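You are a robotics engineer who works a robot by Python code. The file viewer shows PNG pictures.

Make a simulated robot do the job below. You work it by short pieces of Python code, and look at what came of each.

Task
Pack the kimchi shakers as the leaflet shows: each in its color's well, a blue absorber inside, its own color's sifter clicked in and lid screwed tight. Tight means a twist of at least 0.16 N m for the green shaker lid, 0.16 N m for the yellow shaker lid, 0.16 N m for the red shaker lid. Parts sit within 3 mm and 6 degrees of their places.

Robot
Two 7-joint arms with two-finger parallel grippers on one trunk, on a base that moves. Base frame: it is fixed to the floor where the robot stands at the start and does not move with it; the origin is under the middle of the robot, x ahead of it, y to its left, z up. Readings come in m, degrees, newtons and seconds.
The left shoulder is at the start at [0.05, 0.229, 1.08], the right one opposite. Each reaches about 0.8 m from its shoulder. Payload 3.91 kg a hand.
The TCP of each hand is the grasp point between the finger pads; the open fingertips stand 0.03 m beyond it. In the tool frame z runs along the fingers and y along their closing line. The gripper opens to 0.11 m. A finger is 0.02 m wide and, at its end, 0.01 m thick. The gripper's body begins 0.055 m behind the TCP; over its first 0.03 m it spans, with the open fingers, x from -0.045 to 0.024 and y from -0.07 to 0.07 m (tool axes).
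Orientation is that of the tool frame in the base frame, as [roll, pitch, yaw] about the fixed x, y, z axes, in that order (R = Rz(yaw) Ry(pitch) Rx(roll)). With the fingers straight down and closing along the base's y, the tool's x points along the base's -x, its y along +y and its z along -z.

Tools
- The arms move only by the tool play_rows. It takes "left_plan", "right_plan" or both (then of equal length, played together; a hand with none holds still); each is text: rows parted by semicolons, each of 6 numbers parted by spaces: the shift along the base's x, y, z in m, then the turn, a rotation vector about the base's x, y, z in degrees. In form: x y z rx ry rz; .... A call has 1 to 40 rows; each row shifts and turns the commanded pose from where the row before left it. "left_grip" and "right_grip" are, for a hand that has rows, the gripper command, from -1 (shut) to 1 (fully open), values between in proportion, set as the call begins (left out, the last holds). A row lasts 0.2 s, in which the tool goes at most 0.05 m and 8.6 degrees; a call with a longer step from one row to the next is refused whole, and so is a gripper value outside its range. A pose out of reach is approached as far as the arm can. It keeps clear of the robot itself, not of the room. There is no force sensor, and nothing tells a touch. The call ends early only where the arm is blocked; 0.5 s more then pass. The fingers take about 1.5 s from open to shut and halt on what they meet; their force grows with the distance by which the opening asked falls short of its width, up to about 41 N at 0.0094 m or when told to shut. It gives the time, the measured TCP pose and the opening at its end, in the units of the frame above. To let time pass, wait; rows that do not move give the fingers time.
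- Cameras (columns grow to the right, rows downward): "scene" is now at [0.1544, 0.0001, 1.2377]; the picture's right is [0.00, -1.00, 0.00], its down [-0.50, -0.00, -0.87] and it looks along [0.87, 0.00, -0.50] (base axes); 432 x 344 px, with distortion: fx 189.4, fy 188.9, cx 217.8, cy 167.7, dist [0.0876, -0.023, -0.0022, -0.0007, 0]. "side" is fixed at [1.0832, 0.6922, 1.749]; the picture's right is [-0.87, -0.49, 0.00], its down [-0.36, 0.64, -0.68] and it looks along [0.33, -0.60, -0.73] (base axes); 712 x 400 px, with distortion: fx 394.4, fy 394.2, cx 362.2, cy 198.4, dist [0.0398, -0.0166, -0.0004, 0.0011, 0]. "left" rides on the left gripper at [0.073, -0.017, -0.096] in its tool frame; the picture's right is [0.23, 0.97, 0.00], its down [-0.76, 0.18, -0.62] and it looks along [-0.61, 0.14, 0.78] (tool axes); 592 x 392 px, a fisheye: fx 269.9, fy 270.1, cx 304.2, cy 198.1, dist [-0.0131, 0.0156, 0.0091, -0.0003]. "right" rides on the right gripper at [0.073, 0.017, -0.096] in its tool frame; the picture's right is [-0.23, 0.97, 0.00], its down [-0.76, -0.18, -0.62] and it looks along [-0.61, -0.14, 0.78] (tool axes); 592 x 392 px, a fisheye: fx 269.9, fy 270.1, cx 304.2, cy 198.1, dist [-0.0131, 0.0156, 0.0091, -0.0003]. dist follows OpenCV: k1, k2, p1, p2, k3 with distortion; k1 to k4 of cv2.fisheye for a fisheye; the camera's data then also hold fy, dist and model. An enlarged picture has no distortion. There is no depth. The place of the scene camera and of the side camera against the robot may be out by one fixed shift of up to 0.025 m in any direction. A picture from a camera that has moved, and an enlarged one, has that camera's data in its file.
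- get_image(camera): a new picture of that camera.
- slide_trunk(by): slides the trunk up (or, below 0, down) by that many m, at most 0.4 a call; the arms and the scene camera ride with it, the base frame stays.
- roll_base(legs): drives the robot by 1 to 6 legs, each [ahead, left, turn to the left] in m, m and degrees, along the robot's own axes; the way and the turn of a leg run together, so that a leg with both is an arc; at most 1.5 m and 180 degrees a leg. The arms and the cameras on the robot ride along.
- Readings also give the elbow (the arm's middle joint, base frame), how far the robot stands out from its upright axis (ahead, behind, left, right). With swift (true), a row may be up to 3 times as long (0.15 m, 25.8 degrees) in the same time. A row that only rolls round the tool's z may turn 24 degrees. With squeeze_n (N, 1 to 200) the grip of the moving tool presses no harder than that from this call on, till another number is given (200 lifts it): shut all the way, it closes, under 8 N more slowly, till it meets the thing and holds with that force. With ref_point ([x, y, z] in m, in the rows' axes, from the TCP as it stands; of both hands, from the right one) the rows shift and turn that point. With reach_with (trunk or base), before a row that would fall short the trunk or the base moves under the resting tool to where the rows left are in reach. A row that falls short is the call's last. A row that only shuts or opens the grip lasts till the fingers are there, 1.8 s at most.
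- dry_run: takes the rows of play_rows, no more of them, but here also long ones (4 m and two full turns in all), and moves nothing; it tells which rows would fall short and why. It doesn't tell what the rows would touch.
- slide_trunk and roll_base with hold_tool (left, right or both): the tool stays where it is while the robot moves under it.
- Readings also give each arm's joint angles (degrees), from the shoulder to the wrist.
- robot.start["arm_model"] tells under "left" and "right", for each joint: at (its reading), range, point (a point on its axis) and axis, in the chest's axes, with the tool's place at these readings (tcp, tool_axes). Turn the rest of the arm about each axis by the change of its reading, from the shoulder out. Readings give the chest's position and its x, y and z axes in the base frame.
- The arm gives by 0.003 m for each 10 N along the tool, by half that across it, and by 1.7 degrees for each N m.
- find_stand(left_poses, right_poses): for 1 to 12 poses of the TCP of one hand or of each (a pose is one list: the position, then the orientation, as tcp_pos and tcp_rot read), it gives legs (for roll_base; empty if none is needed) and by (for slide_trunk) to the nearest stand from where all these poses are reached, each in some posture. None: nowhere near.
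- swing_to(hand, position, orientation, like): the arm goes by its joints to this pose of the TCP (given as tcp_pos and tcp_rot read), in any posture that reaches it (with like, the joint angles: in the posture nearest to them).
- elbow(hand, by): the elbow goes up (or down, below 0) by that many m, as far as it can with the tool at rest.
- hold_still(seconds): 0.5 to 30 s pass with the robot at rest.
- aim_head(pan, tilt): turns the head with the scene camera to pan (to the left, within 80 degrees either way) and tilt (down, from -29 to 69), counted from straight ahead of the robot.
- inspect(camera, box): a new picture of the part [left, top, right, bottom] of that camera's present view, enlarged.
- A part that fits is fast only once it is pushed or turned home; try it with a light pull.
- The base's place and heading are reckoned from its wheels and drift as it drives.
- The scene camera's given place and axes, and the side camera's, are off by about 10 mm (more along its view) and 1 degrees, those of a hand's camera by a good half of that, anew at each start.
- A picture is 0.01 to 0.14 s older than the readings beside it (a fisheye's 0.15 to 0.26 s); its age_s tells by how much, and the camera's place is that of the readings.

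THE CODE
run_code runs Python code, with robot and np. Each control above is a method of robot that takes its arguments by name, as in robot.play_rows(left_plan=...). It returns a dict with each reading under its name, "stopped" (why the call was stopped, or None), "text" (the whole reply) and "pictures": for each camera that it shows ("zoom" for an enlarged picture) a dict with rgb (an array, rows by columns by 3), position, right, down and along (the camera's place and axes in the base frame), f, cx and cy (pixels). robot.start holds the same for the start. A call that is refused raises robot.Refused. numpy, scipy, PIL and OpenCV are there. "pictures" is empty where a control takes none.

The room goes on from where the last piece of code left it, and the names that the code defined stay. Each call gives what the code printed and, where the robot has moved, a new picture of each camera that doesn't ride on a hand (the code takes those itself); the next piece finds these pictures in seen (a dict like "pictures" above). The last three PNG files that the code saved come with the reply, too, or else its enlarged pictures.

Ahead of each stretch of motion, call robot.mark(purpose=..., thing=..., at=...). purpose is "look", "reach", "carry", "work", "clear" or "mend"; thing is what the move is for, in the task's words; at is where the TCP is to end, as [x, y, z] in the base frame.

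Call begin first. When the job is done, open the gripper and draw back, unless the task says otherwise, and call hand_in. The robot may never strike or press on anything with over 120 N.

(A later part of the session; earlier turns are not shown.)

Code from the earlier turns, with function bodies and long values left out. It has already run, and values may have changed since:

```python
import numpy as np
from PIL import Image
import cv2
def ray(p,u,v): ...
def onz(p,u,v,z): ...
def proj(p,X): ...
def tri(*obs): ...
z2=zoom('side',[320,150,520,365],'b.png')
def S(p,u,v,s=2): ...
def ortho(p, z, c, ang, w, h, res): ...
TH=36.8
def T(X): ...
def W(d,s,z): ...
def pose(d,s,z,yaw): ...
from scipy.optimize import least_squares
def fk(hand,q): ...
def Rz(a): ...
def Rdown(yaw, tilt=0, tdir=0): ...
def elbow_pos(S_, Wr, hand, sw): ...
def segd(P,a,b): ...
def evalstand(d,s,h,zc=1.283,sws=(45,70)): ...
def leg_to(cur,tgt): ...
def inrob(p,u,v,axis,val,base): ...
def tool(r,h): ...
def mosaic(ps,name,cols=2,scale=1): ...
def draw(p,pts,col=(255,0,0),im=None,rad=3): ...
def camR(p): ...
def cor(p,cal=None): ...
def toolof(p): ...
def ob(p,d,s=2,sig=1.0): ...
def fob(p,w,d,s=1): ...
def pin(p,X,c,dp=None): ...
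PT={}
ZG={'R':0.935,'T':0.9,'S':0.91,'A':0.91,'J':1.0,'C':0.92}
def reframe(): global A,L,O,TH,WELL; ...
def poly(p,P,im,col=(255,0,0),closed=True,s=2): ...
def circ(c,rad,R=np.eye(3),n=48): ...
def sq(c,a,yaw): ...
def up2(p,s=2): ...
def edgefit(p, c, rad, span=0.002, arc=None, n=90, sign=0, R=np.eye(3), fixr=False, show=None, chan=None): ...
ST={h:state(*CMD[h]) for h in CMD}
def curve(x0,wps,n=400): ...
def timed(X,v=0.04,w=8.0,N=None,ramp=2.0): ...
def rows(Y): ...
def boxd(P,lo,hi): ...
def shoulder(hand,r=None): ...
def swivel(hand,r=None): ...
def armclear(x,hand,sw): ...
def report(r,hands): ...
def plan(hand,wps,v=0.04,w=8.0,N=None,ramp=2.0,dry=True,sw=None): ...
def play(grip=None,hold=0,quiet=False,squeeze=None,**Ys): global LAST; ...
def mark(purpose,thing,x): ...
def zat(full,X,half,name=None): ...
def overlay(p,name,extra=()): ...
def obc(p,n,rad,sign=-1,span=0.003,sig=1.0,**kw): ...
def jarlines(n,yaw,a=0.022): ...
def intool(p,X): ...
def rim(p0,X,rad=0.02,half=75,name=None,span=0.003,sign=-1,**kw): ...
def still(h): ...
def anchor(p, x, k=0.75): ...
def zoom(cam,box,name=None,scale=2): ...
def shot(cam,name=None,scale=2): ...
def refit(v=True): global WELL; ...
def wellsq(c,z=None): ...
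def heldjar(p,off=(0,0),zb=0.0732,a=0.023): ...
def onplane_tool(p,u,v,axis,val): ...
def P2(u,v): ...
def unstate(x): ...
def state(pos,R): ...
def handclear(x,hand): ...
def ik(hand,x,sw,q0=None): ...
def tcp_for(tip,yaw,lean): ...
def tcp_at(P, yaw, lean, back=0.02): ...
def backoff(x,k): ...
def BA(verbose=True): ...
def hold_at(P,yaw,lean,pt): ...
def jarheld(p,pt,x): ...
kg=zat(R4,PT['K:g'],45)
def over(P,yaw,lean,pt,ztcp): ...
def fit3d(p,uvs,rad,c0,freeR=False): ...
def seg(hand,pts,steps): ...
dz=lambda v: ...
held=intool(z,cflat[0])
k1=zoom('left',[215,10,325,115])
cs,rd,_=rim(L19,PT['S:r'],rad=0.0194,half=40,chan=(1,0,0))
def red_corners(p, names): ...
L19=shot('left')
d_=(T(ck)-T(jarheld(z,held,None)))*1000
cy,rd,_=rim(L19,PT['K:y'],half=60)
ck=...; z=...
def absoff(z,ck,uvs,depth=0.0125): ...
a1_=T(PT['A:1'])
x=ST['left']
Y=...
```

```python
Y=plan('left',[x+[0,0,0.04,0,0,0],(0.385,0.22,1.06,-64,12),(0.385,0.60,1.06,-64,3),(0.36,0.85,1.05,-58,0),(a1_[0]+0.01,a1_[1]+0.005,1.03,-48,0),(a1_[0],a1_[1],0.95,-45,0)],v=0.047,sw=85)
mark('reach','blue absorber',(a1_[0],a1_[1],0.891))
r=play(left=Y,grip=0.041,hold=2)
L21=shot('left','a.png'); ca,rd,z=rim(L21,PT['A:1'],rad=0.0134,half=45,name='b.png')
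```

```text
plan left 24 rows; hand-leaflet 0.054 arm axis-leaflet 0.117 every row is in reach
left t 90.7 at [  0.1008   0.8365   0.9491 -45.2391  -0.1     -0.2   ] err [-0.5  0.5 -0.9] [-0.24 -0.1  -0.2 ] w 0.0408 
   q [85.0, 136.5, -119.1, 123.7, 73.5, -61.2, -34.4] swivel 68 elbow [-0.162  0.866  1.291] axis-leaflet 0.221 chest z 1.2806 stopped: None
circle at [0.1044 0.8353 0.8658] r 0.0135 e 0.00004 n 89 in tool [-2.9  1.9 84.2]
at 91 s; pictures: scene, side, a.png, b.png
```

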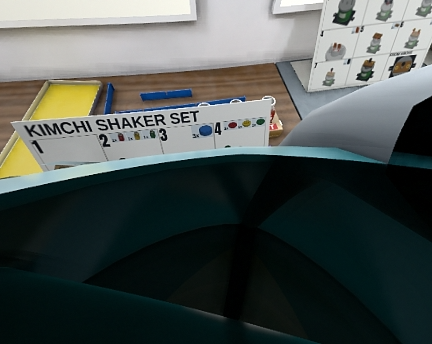

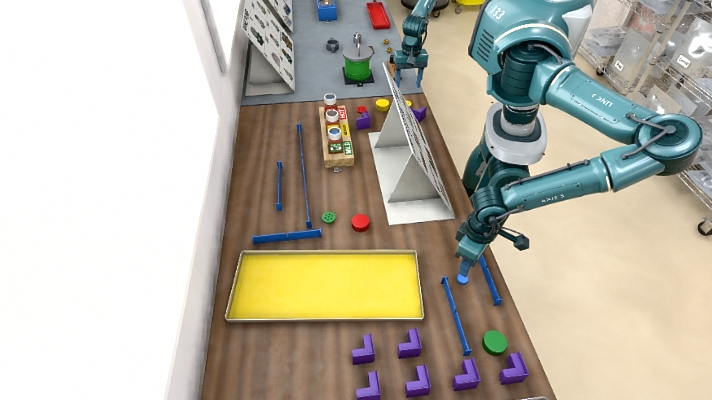

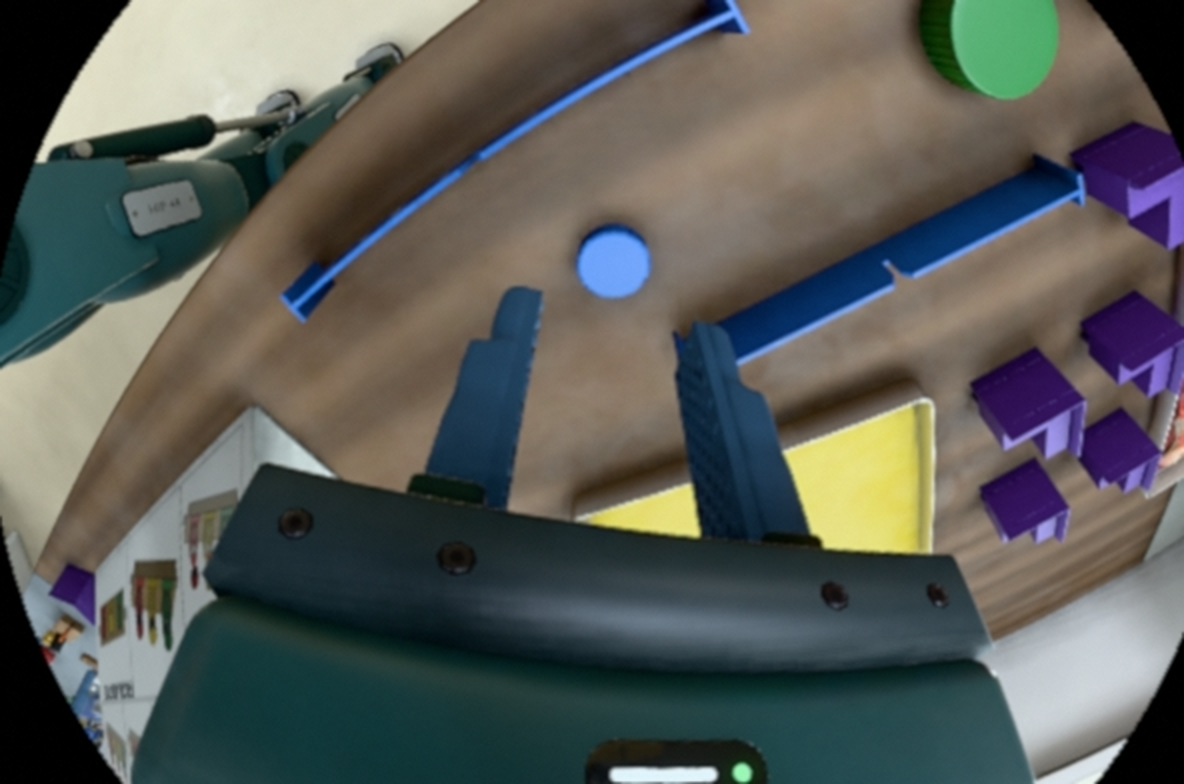

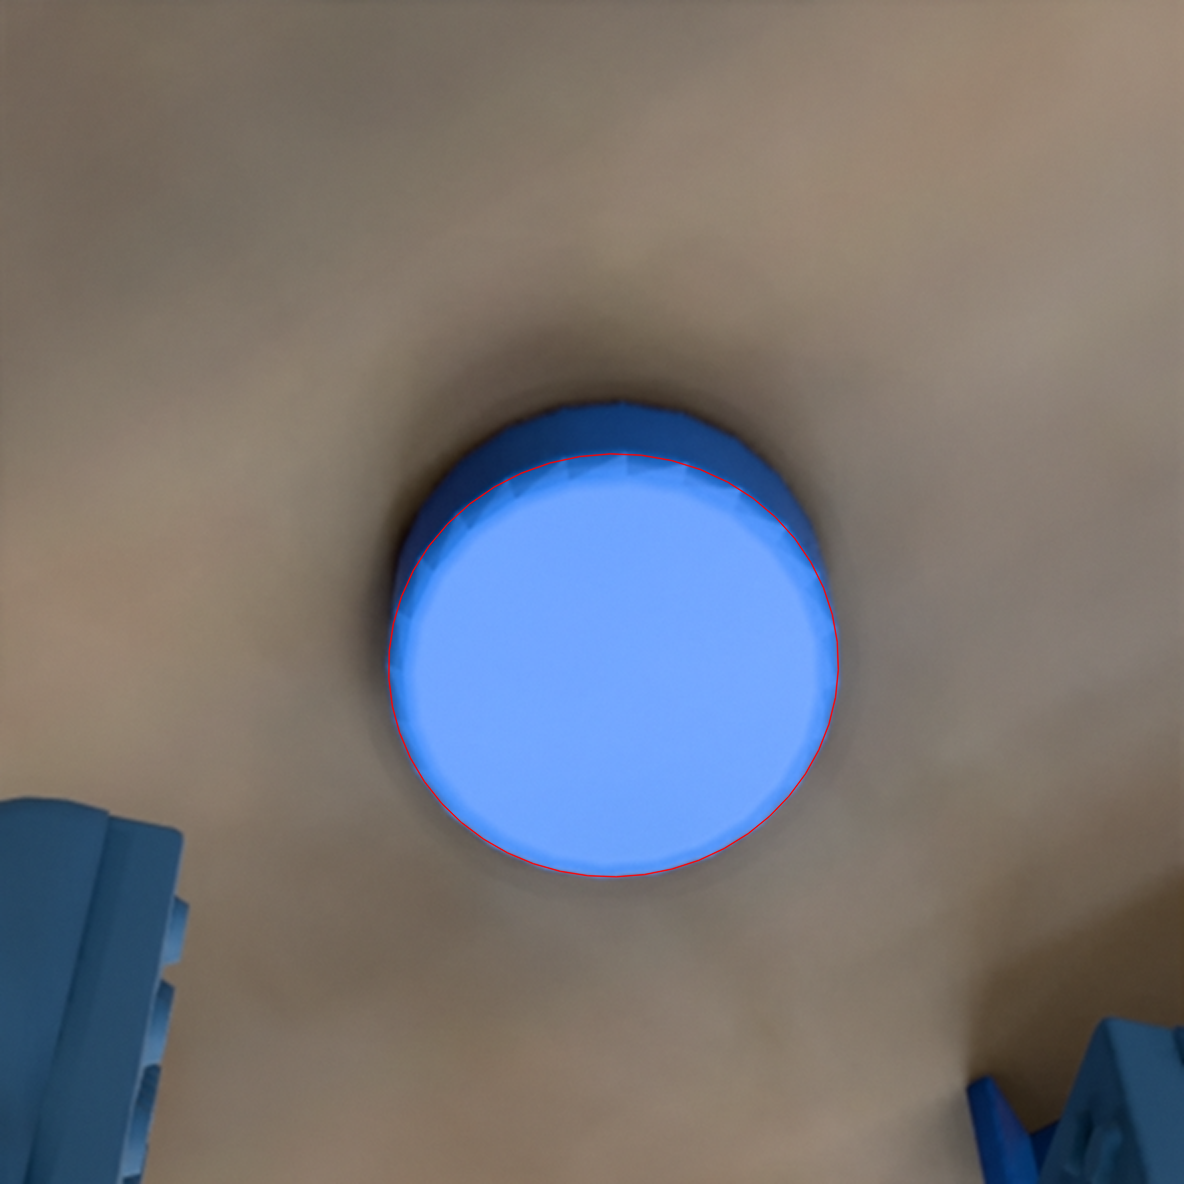

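```python
a=T(ca)+[-0.0005,0,0]
Y=plan('left',[(a[0],a[1],0.925,-45),(a[0],a[1],0.892,-45)],v=0.025,sw=75)
r=play(left=Y,hold=1)
L22=shot('left'); ca,rd,z=rim(L22,ca,rad=0.0134,half=60,name='a.png'); off=intool(z,ca)
assert abs(off[1])<0.0025 and abs(off[0])<0.003
r=play(left=still('left'),grip=0,squeeze=6)
L22=shot('left'); ca,rd,z=rim(L22,ca+[0,0,0.001],rad=0.0122,half=60,name='b.png',span=0.0025); held=intool(z,ca)
```

```text
plan left 5 rows; hand-leaflet 0.128 arm axis-leaflet 0.208 every row is in reach
left t 92.1 at [  0.1041   0.8342   0.8917 -45.2391  -0.1     -0.2   ] err [ 0.2 -1.  -0.3] [-0.24 -0.1  -0.2 ] w 0.0408 
   q [83.9, 127.0, -130.0, 117.1, 69.2, -49.0, -28.3] swivel 58 elbow [-0.116  0.88   1.284] axis-leaflet 0.206 chest z 1.2788 stopped: None
circle at [0.1026 0.8356 0.8658] r 0.0134 e 0.00019 n 82 in tool [ 1.  -0.9 25.9]
left t 93.7 at [  0.1042   0.8343   0.8917 -45.2391  -0.1     -0.2   ] err [ 0.3 -1.  -0.3] [-0.24 -0.1  -0.2 ] w 0.0258 
   q [83.9, 127.0, -130.0, 117.1, 69.2, -49.0, -28.3] swivel 58 elbow [-0.116  0.88   1.284] axis-leaflet 0.206 chest z 1.2788 stopped: None
circle at [0.1034 0.836  0.8668] r 0.0132 e 0.00017 n 85 in tool [ 0.8  0.  24.9]
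at 94 s; pictures: scene, side, a.png, b.png
```

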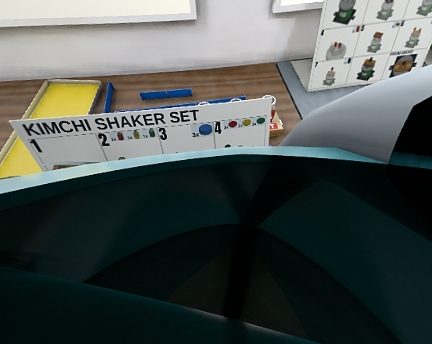

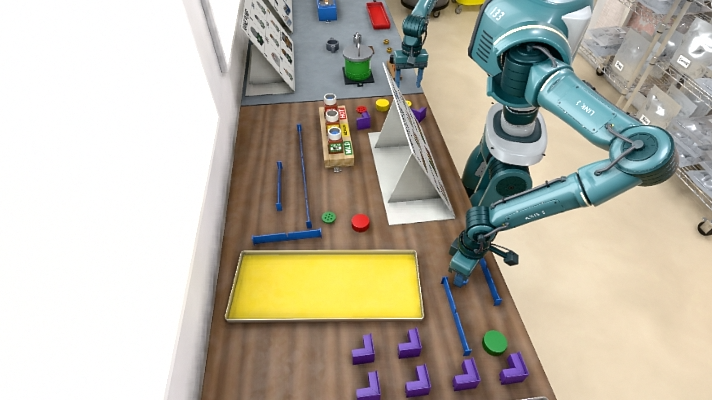

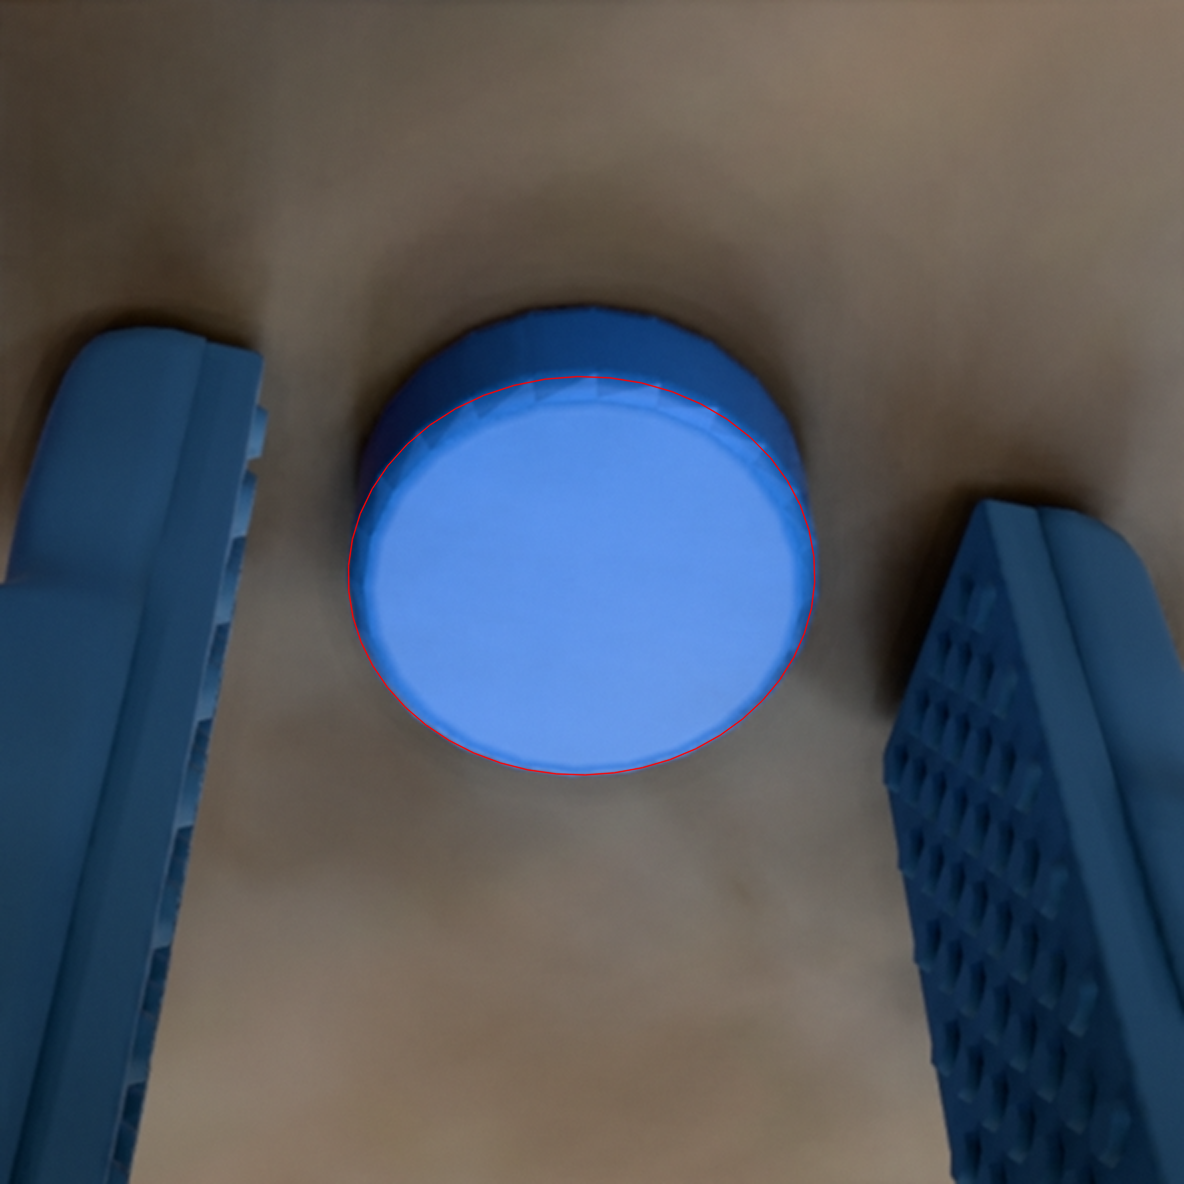

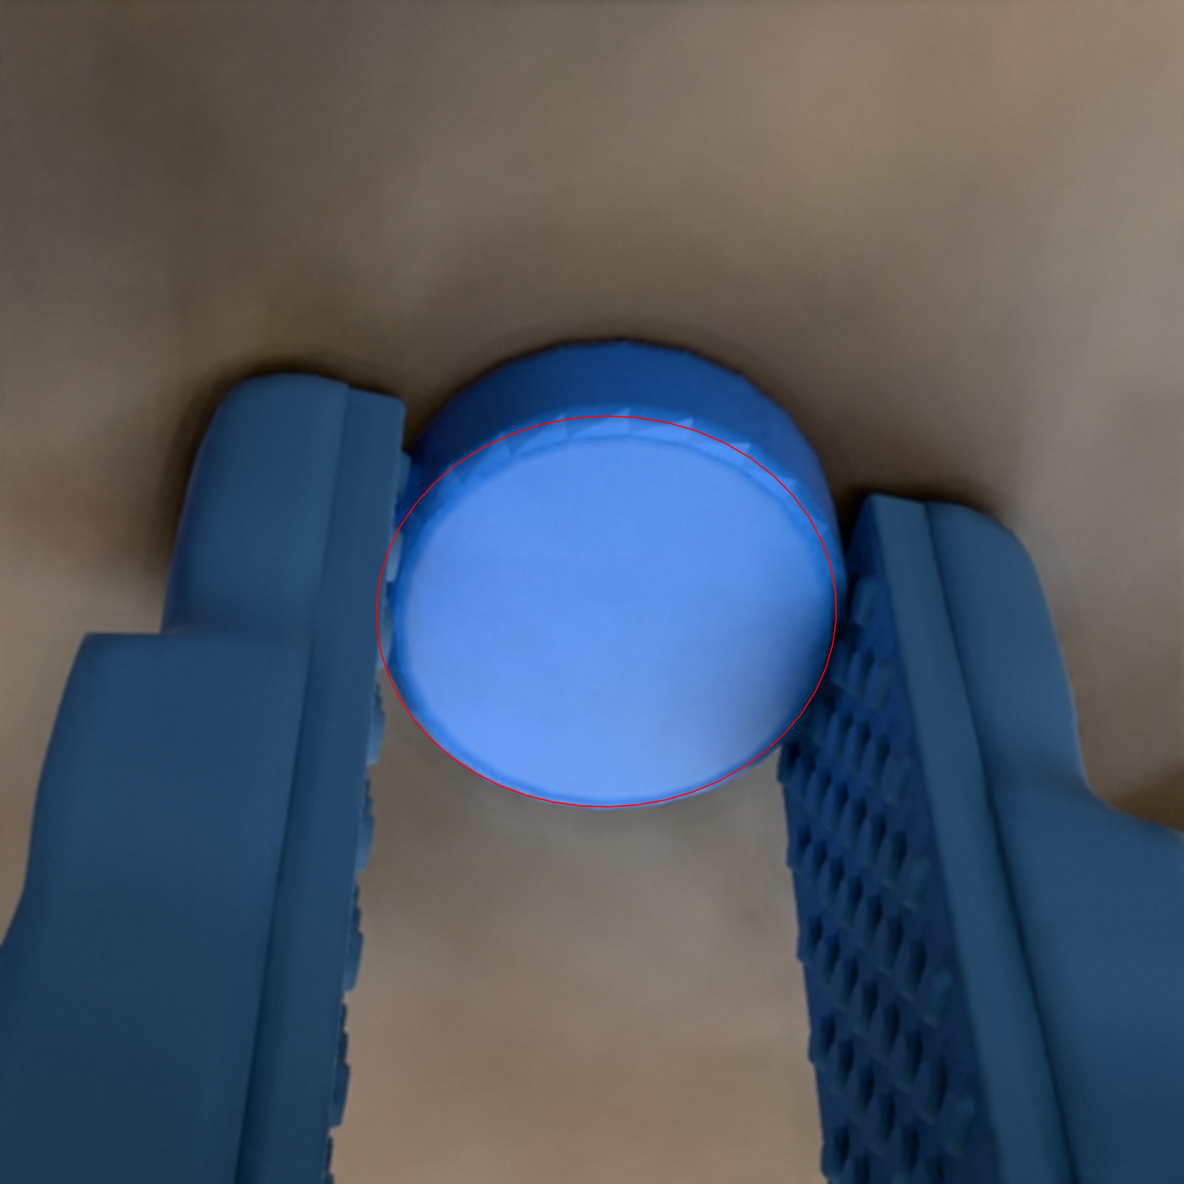

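```python
held=np.array([0.0003,0.0004,0.025]); x=ST['left']; ky=T(PT['K:y'])
xt=hold_at((ky[0]-0.0005,ky[1]-0.001,ZG['K']+0.011),-75,0,held)
Y=plan('left',[x+dz(0.07),(x[0]+0.02,x[1],1.02,-47),(0.37,0.85,1.045,-60),(0.385,0.45,1.05,-72),xt+[0,0.01,0.05,0,0,0],xt],v=0.046,sw=85)
print([(round(y[1],3),round(y[2],3)) for y in Y[-8:]])
mark('carry','blue absorber',xt)
r=play(left=Y,hold=3)
def arcof(yaw,half=60): return (TH+yaw+180-half,TH+yaw+180+half)
L23=shot('left'); ck,rd,z=rim(L23,PT['K:y'],half=60,name='b.png',arc=arcof(-75),fixr=True)
d_=(T(ck)-T(jarheld(z,held,None)))*1000; print('rim - absorber',d_)
def labeloff(full,c,half=60):
    nm=['R:l'+c+k for k in ('FL','FR','BR','BL')]; p=zat(full,np.mean([PT[n] for n in nm],0),half); C=red_corners(p,nm)
    D=np.array([T(C[n])-T(PT[n]) for n in nm])*1000; Lg=(np.linalg.norm(C[nm[0]]-C[nm[1]])+np.linalg.norm(C[nm[2]]-C[nm[3]]))/2
    h=cor(p)['position'][2]-ZG['R']; print('label',c,'shift',np.round(D[:,:2],1).tolist(),'length %.2f'%(Lg*1000),'hand higher by %.1f'%((0.0695/Lg-1)*h*1000)); return D
labeloff(L23,'y')
```

```text
plan left 23 rows; hand-leaflet 0.085 arm axis-leaflet 0.126 every row is in reach
[(np.float64(0.476), np.float64(1.049)), (np.float64(0.43), np.float64(1.05)), (np.float64(0.385), np.float64(1.05)), (np.float64(0.339), np.float64(1.05)), (np.float64(0.294), np.float64(1.046)), (np.float64(0.254), np.float64(1.03)), (np.float64(0.238), np.float64(1.009)), (np.float64(0.236), np.float64(1.001))]
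left t 99.0 at [  0.3755   0.2339   1.0007 -75.1391  -0.      -0.    ] err [ 1.3 -2.  -0.1] [-0.14 -0.   -0.  ] w 0.0258 
   q [80.7, 10.8, -90.8, 61.3, 83.2, -83.2, -4.0] swivel 94 elbow [0.26  0.511 1.226] axis-leaflet 0.109 chest z 1.2789 stopped: None
circle at [0.3747 0.2379 0.9648] r 0.0200 e 0.00005 n 63 in tool [ 2.5  1.2 35.7]
rim - absorber [  0.1933   2.2661 -10.6961]
label y shift [[-1.7, -0.0], [-1.7, -0.6], [-1.0, -0.3], [-1.2, 0.4]] length 70.12 hand higher by -1.8
at 99 s; pictures: scene, side, b.png
```

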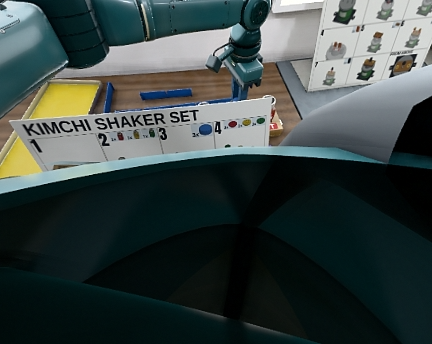

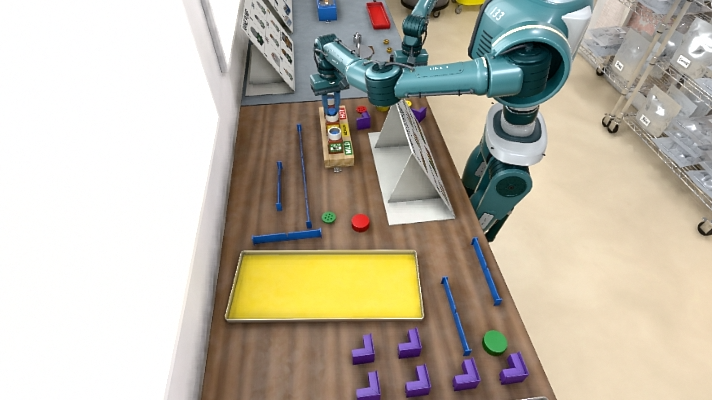

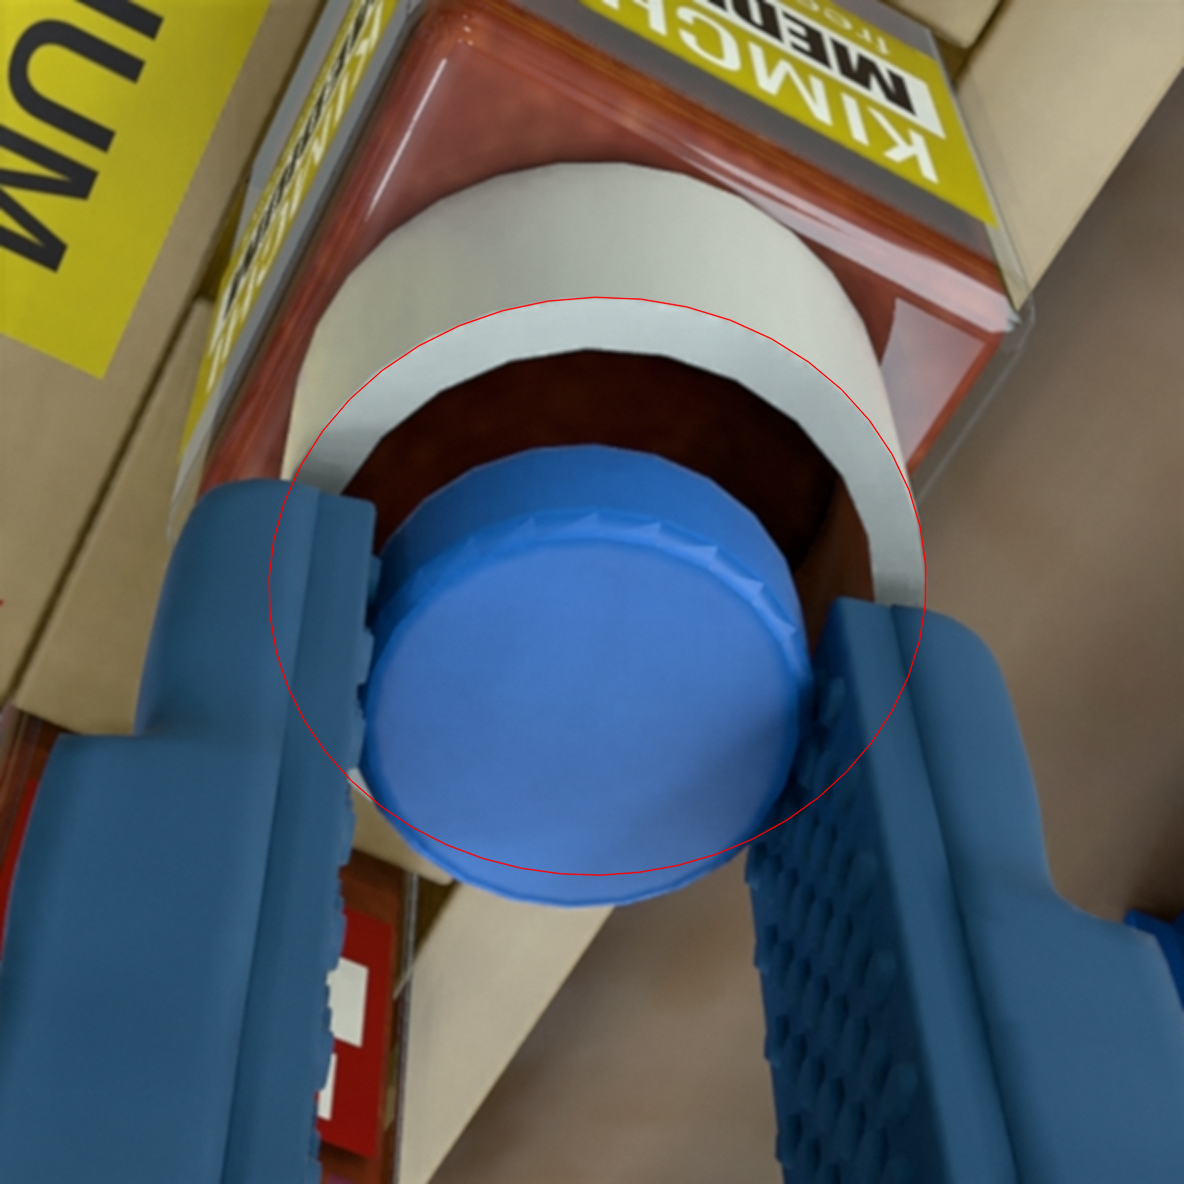

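```python
x=ST['left']+[0.0002,0.0023,-0.0042,0,0,0]
r=play(left=seg('left',[x],[2]),hold=3)
L23=shot('left'); ck,rd,z=rim(L23,ck,half=60,name='a.png',arc=arcof(-75),fixr=True)
d_=(T(ck)-T(jarheld(z,held,None)))*1000; print('rim - absorber',d_)
if np.hypot(d_[0],d_[1])<1.3:
    r=play(left=still('left'),grip=0.029,hold=3)
    L24=shot('left'); ck,rd,z=rim(L24,ck,half=60,name='b.png',arc=arcof(-75),fixr=True)
    s2=zoom('side',[312,100,352,145],'c.png')
```

```text
left t 100.1 at [  0.3734   0.2358   0.9983 -75.1391  -0.      -0.    ] err [-1.1 -2.3  1.7] [-0.14 -0.   -0.  ] w 0.0258 
   q [80.4, 11.4, -90.9, 62.0, 83.0, -82.9, -3.8] swivel 92 elbow [0.26  0.513 1.226] axis-leaflet 0.109 chest z 1.2789 stopped: None
circle at [0.375  0.2377 0.9648] r 0.0200 e 0.00004 n 51 in tool [-0.2  0.9 31.9]
rim - absorber [ 0.5976 -0.3192 -6.9238]
left t 101.1 at [  0.3733   0.236    0.9983 -75.1391  -0.      -0.    ] err [-1.1 -2.2  1.7] [-0.14 -0.   -0.  ] w 0.0288 
   q [80.4, 11.3, -90.9, 61.9, 82.9, -83.0, -3.8] swivel 92 elbow [0.26  0.513 1.226] axis-leaflet 0.109 chest z 1.2789 stopped: None
circle at [0.3749 0.2375 0.9648] r 0.0200 e 0.00005 n 70 in tool [-0.4  0.7 31.9]
at 101 s; pictures: scene, side, a.png, b.png, c.png
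```

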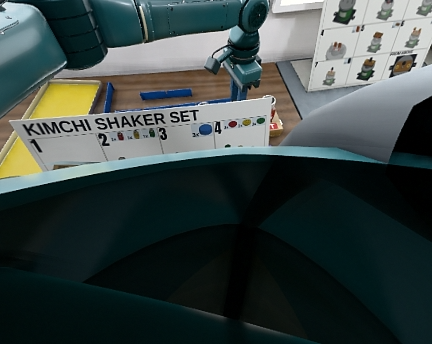

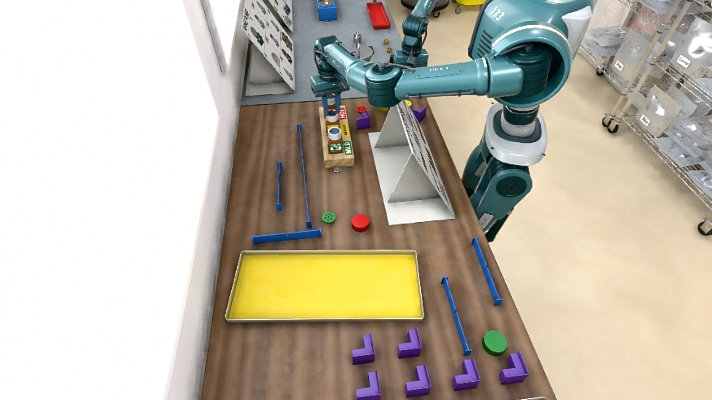

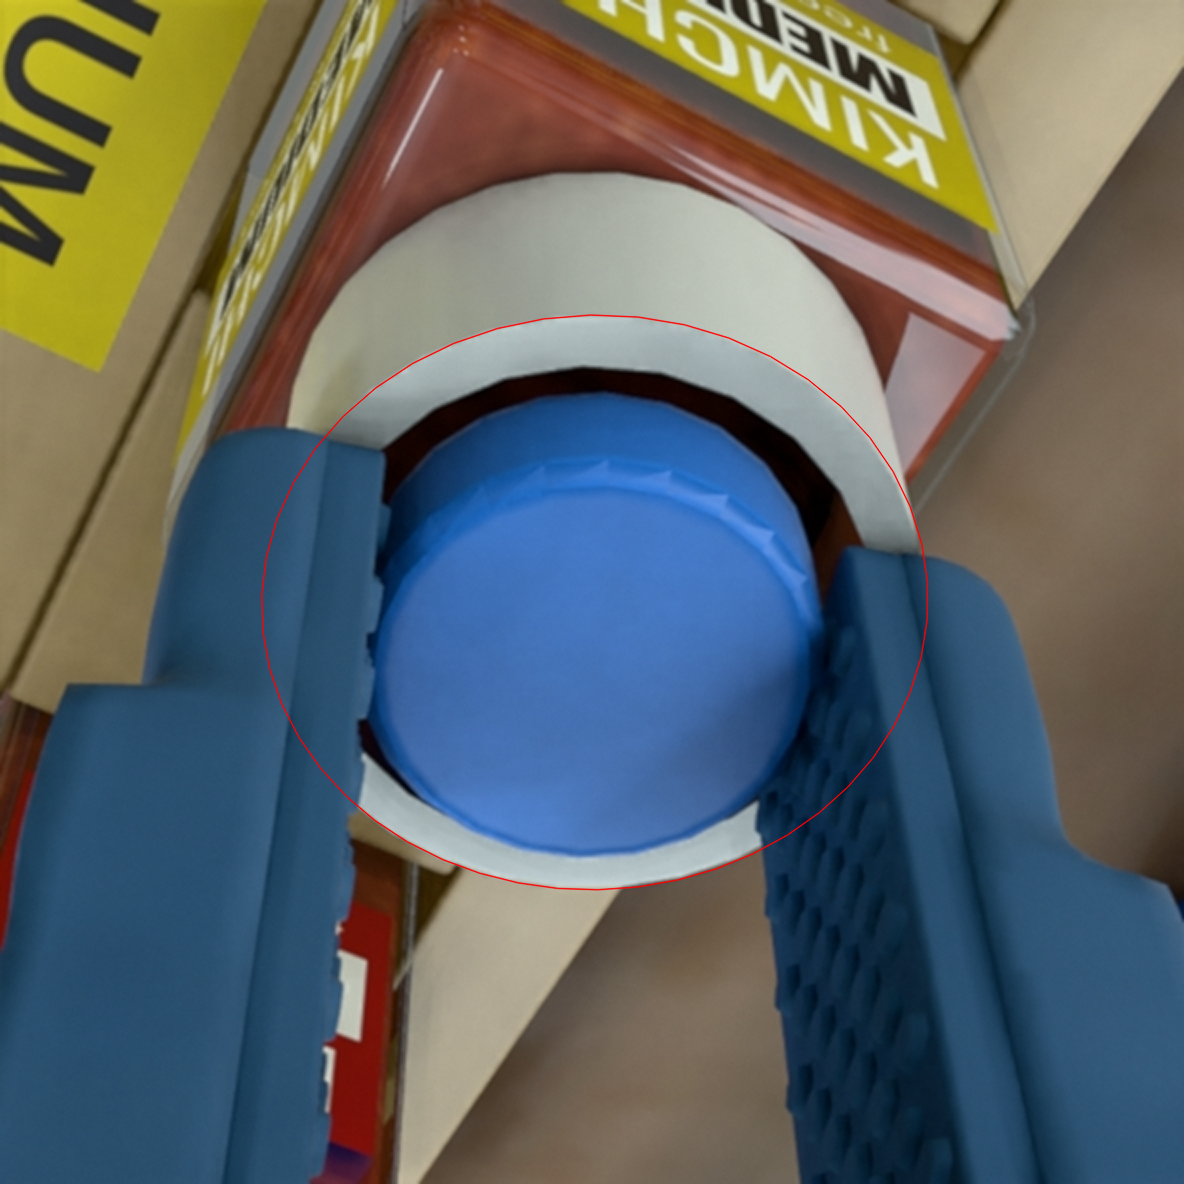

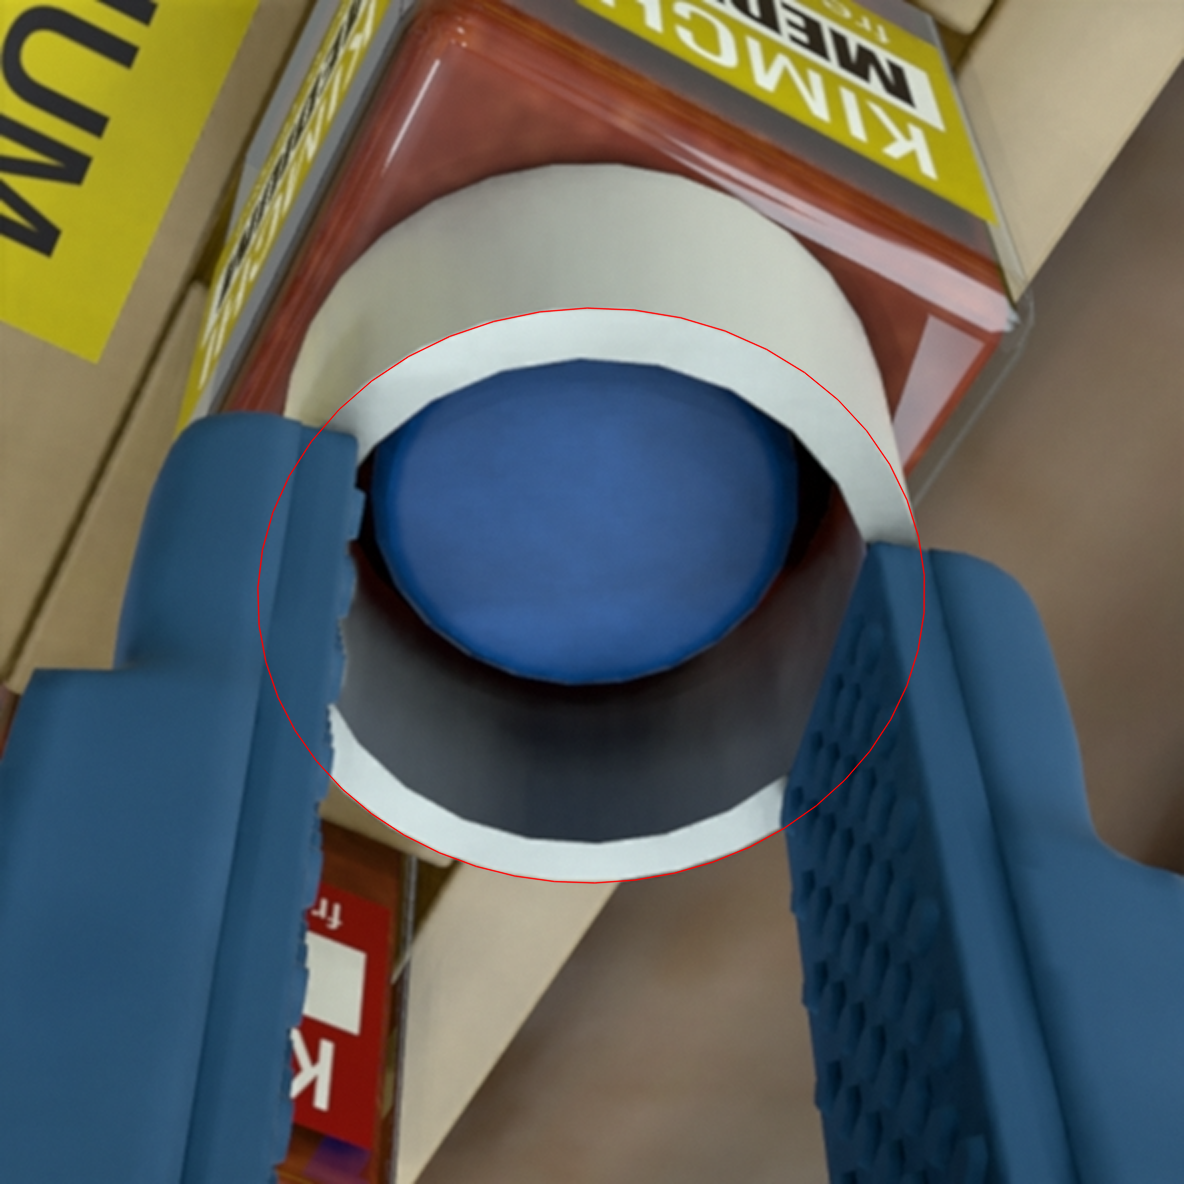

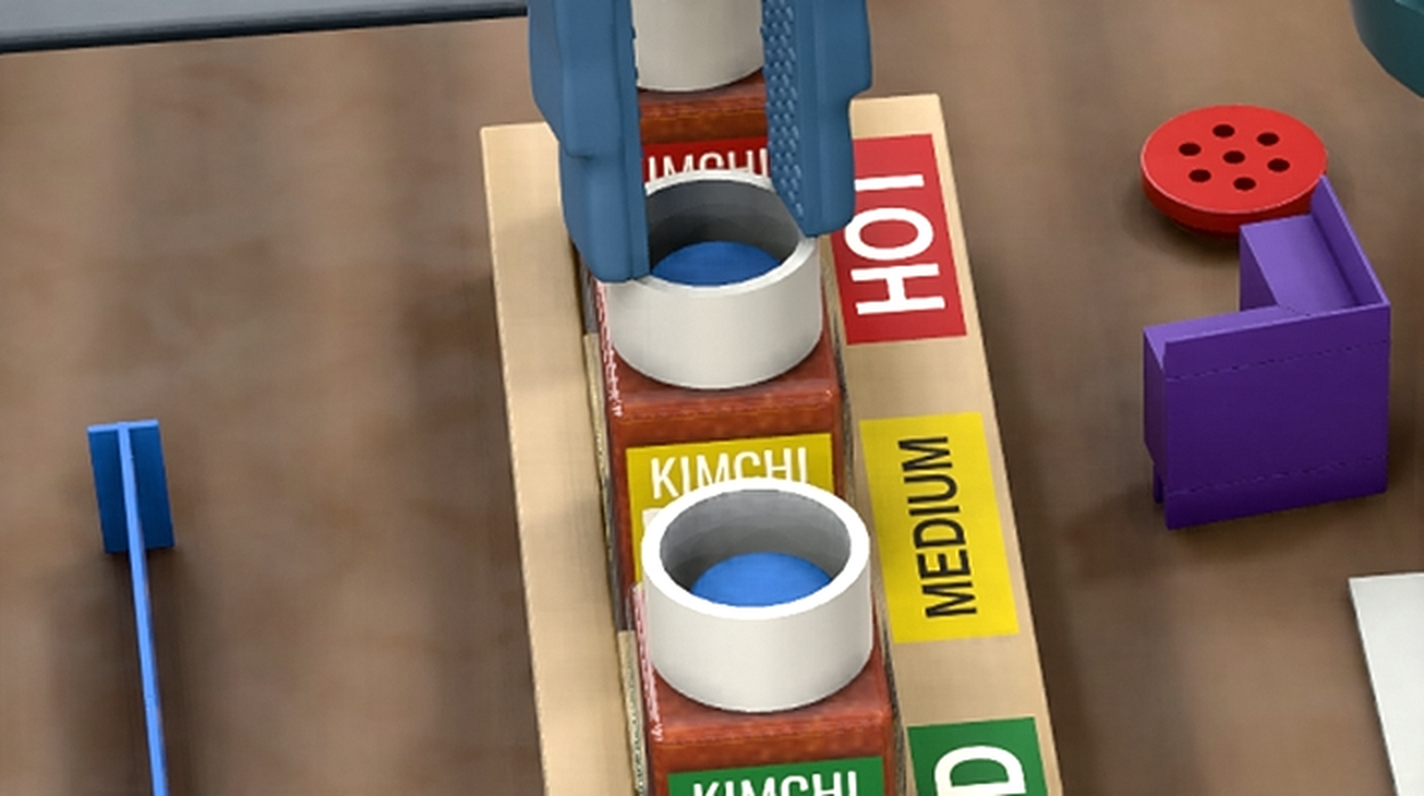

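```python
absoff(z,ck,[(373,500),(385,565),(430,630),(500,672),(585,686),(670,670),(740,622),(785,560),(798,490)])
ss=zoom('side',[312,100,352,145])
q=cor(ss)
for k,uv in (('g',[(693,590),(720,562),(765,551),(810,563),(831,584)]),('y',[(653,268),(680,247),(715,241),(755,247),(779,265)])):
    c=edgefit(q,PT['K:'+k],0.02,sign=-1,span=0.002)[0]; absoff(ss,c,uv)
w1=zat(L24,PT['S:r'],22); 
def siftlines(n): c=PT[n]; return [circ(c,0.0195),circ(c-[0,0,0.003],0.0195),circ(c-[0,0,0.009],0.0165)]
Image.fromarray(up2(w1)).save('a.png')
w2=zoom('side',[316,208,342,228],'b.png')
R7=shot('right'); w3=zat(R7,PT['S:y'],45,'c.png')
```

```text
absorber offset [-0.2748  0.0398] 0.2776957834042256 [ 0.3  0.3  0.2  0.  -0.1 -0.  -0.1  0.3  0.5]
absorber offset [-0.9876 -1.2539] 1.5961121905844464 [-0.5 -0.1  0.4 -0.2 -0.5]
absorber offset [ 0.4081 -0.818 ] 0.9141409776802212 [-0.4  0.2  0.1  0.1 -0.3]
at 101 s; pictures: a.png, b.png, c.png
```

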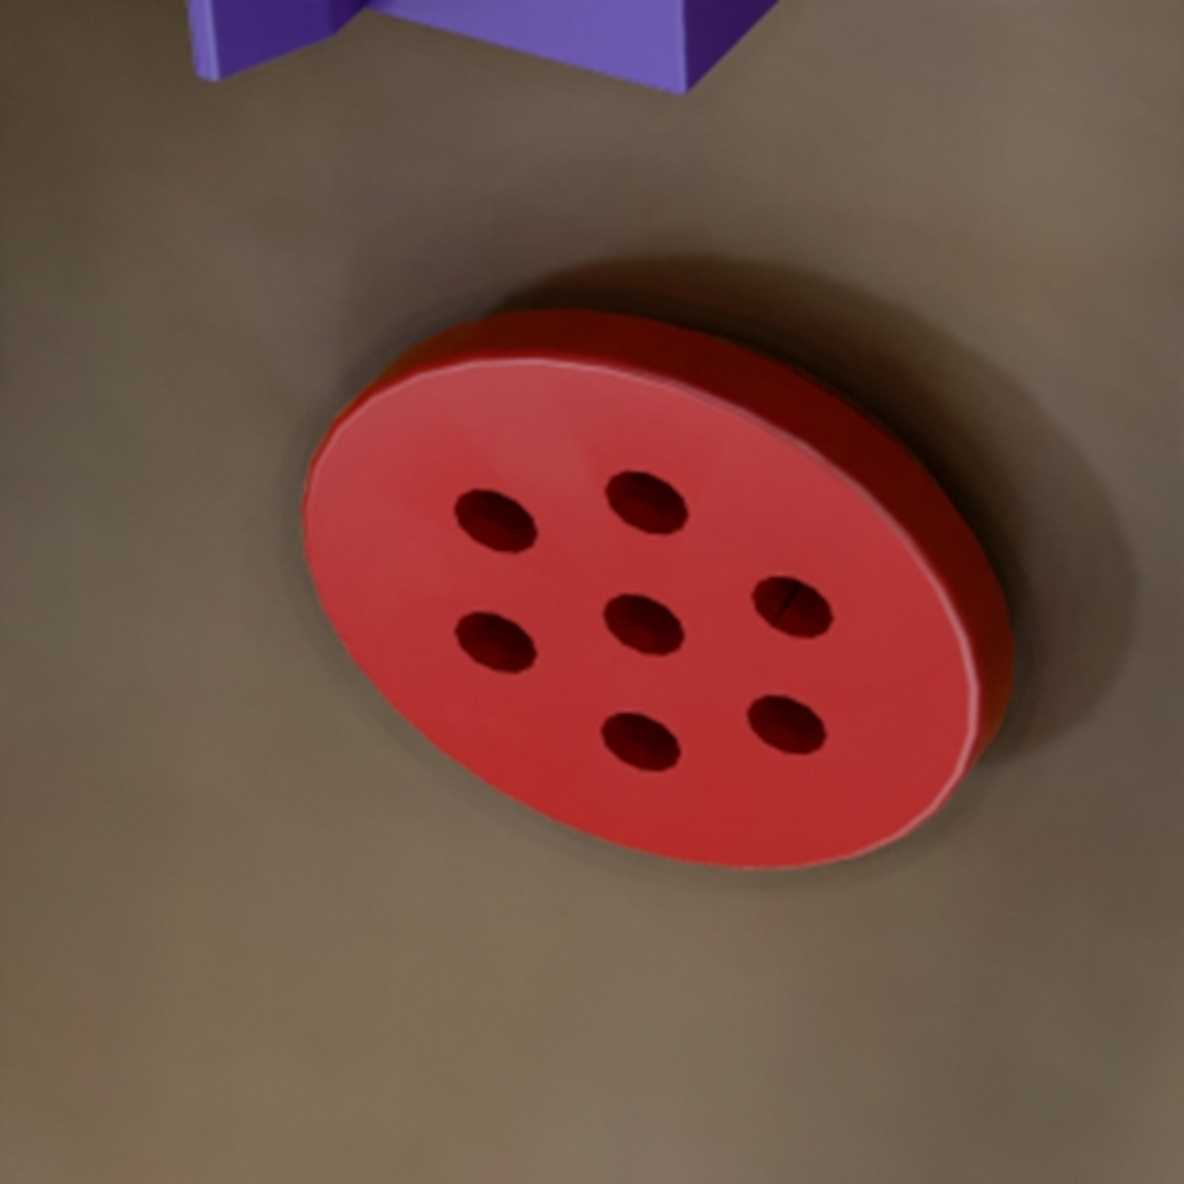

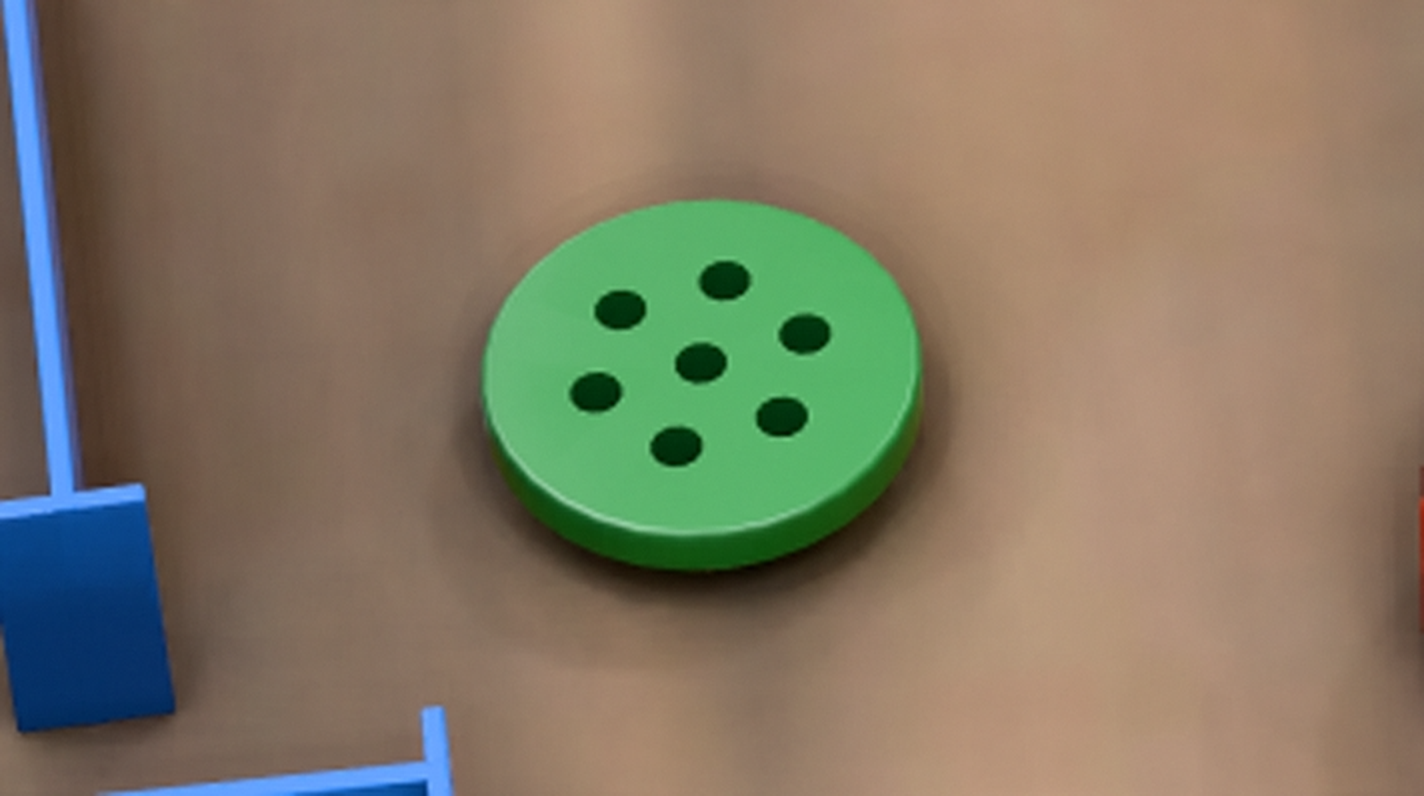

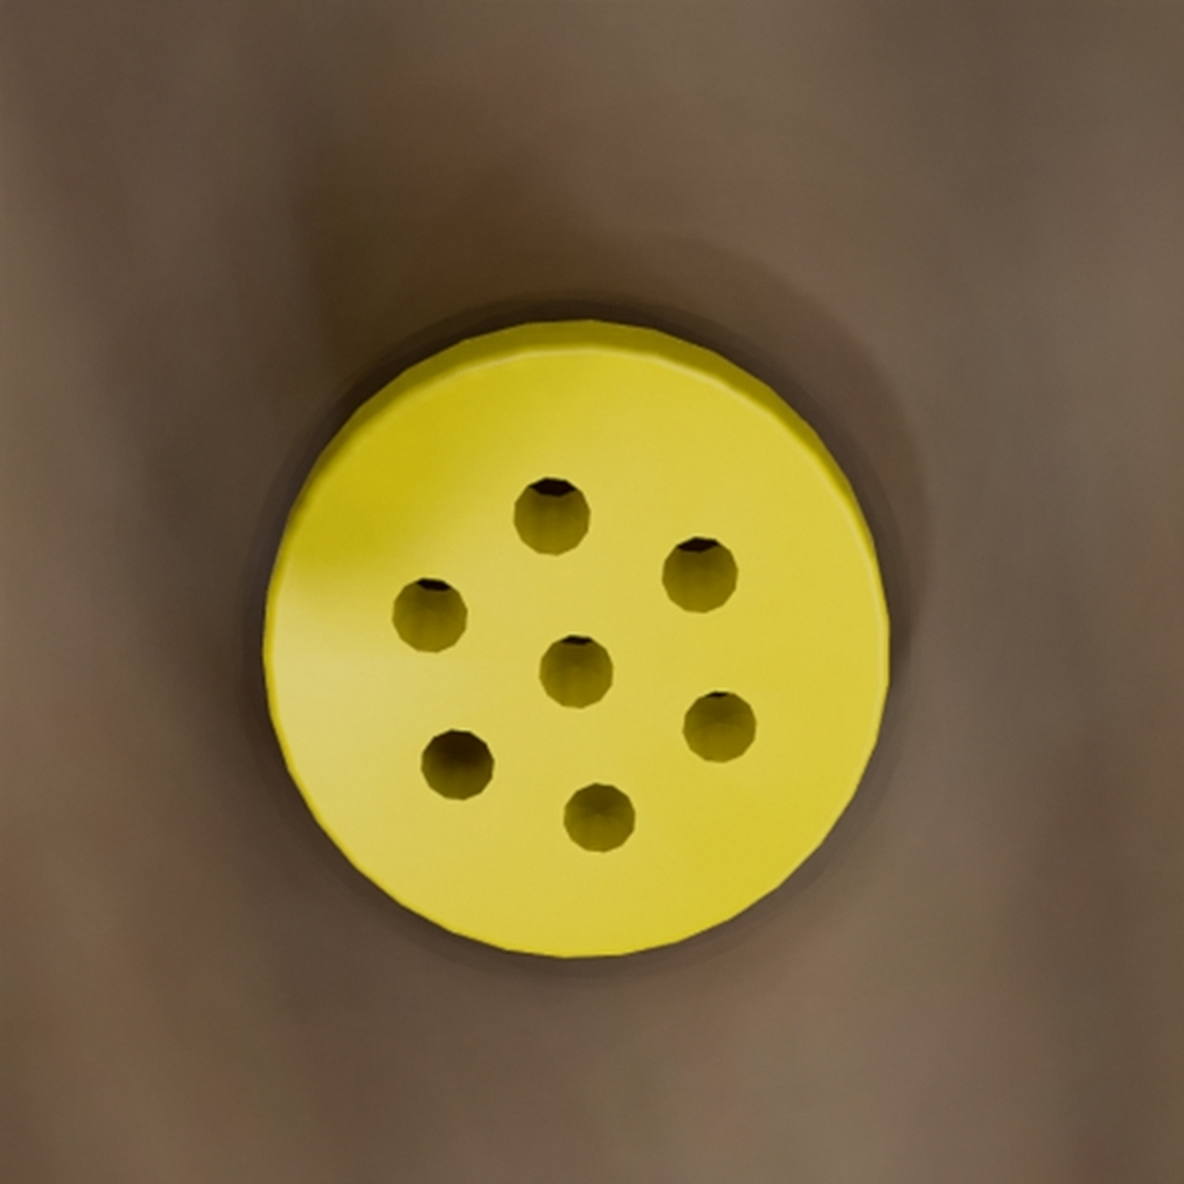

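```python
def crop_overlay(p,lines,box,s,name):
    q=cor(p); im=cv2.resize(p['rgb'],None,fx=s,fy=s,interpolation=cv2.INTER_CUBIC); im=np.clip((im/255.)**0.6*255,0,255).astype(np.uint8); raw=im.copy()
    for P in lines: poly(q,P,im,s=s)
    b=[int(v*s) for v in box]; Image.fromarray(np.hstack([raw[b[1]:b[3],b[0]:b[2]],im[b[1]:b[3],b[0]:b[2]]])).save(name)
c=onz(cor(kg),166,217,ZG['S'])
crop_overlay(kg,[circ(c,0.0195),circ(c-[0,0,0.005],0.0195),circ(c-[0,0,0.010],0.0162)],(125,160,245,272),6,'a.png')
c=edgefit(cor(kg),PT['C:r'],0.0243,sign=-1,span=0.004,chan=(1,0,0))[0]
crop_overlay(kg,[circ(c,0.0243),circ(c-[0,0,0.020],0.0245)],(70,345,255,495),4,'b.png')
q=cor(w1); c=onz(*S(q,644,625),ZG['S']); crop_overlay(w1,[circ(c,0.0195),circ(c-[0,0,0.005],0.0195),circ(c-[0,0,0.010],0.0162)],(130,130,540,460),2,'c.png')
```

```text
at 101 s; pictures: a.png, b.png, c.png
```

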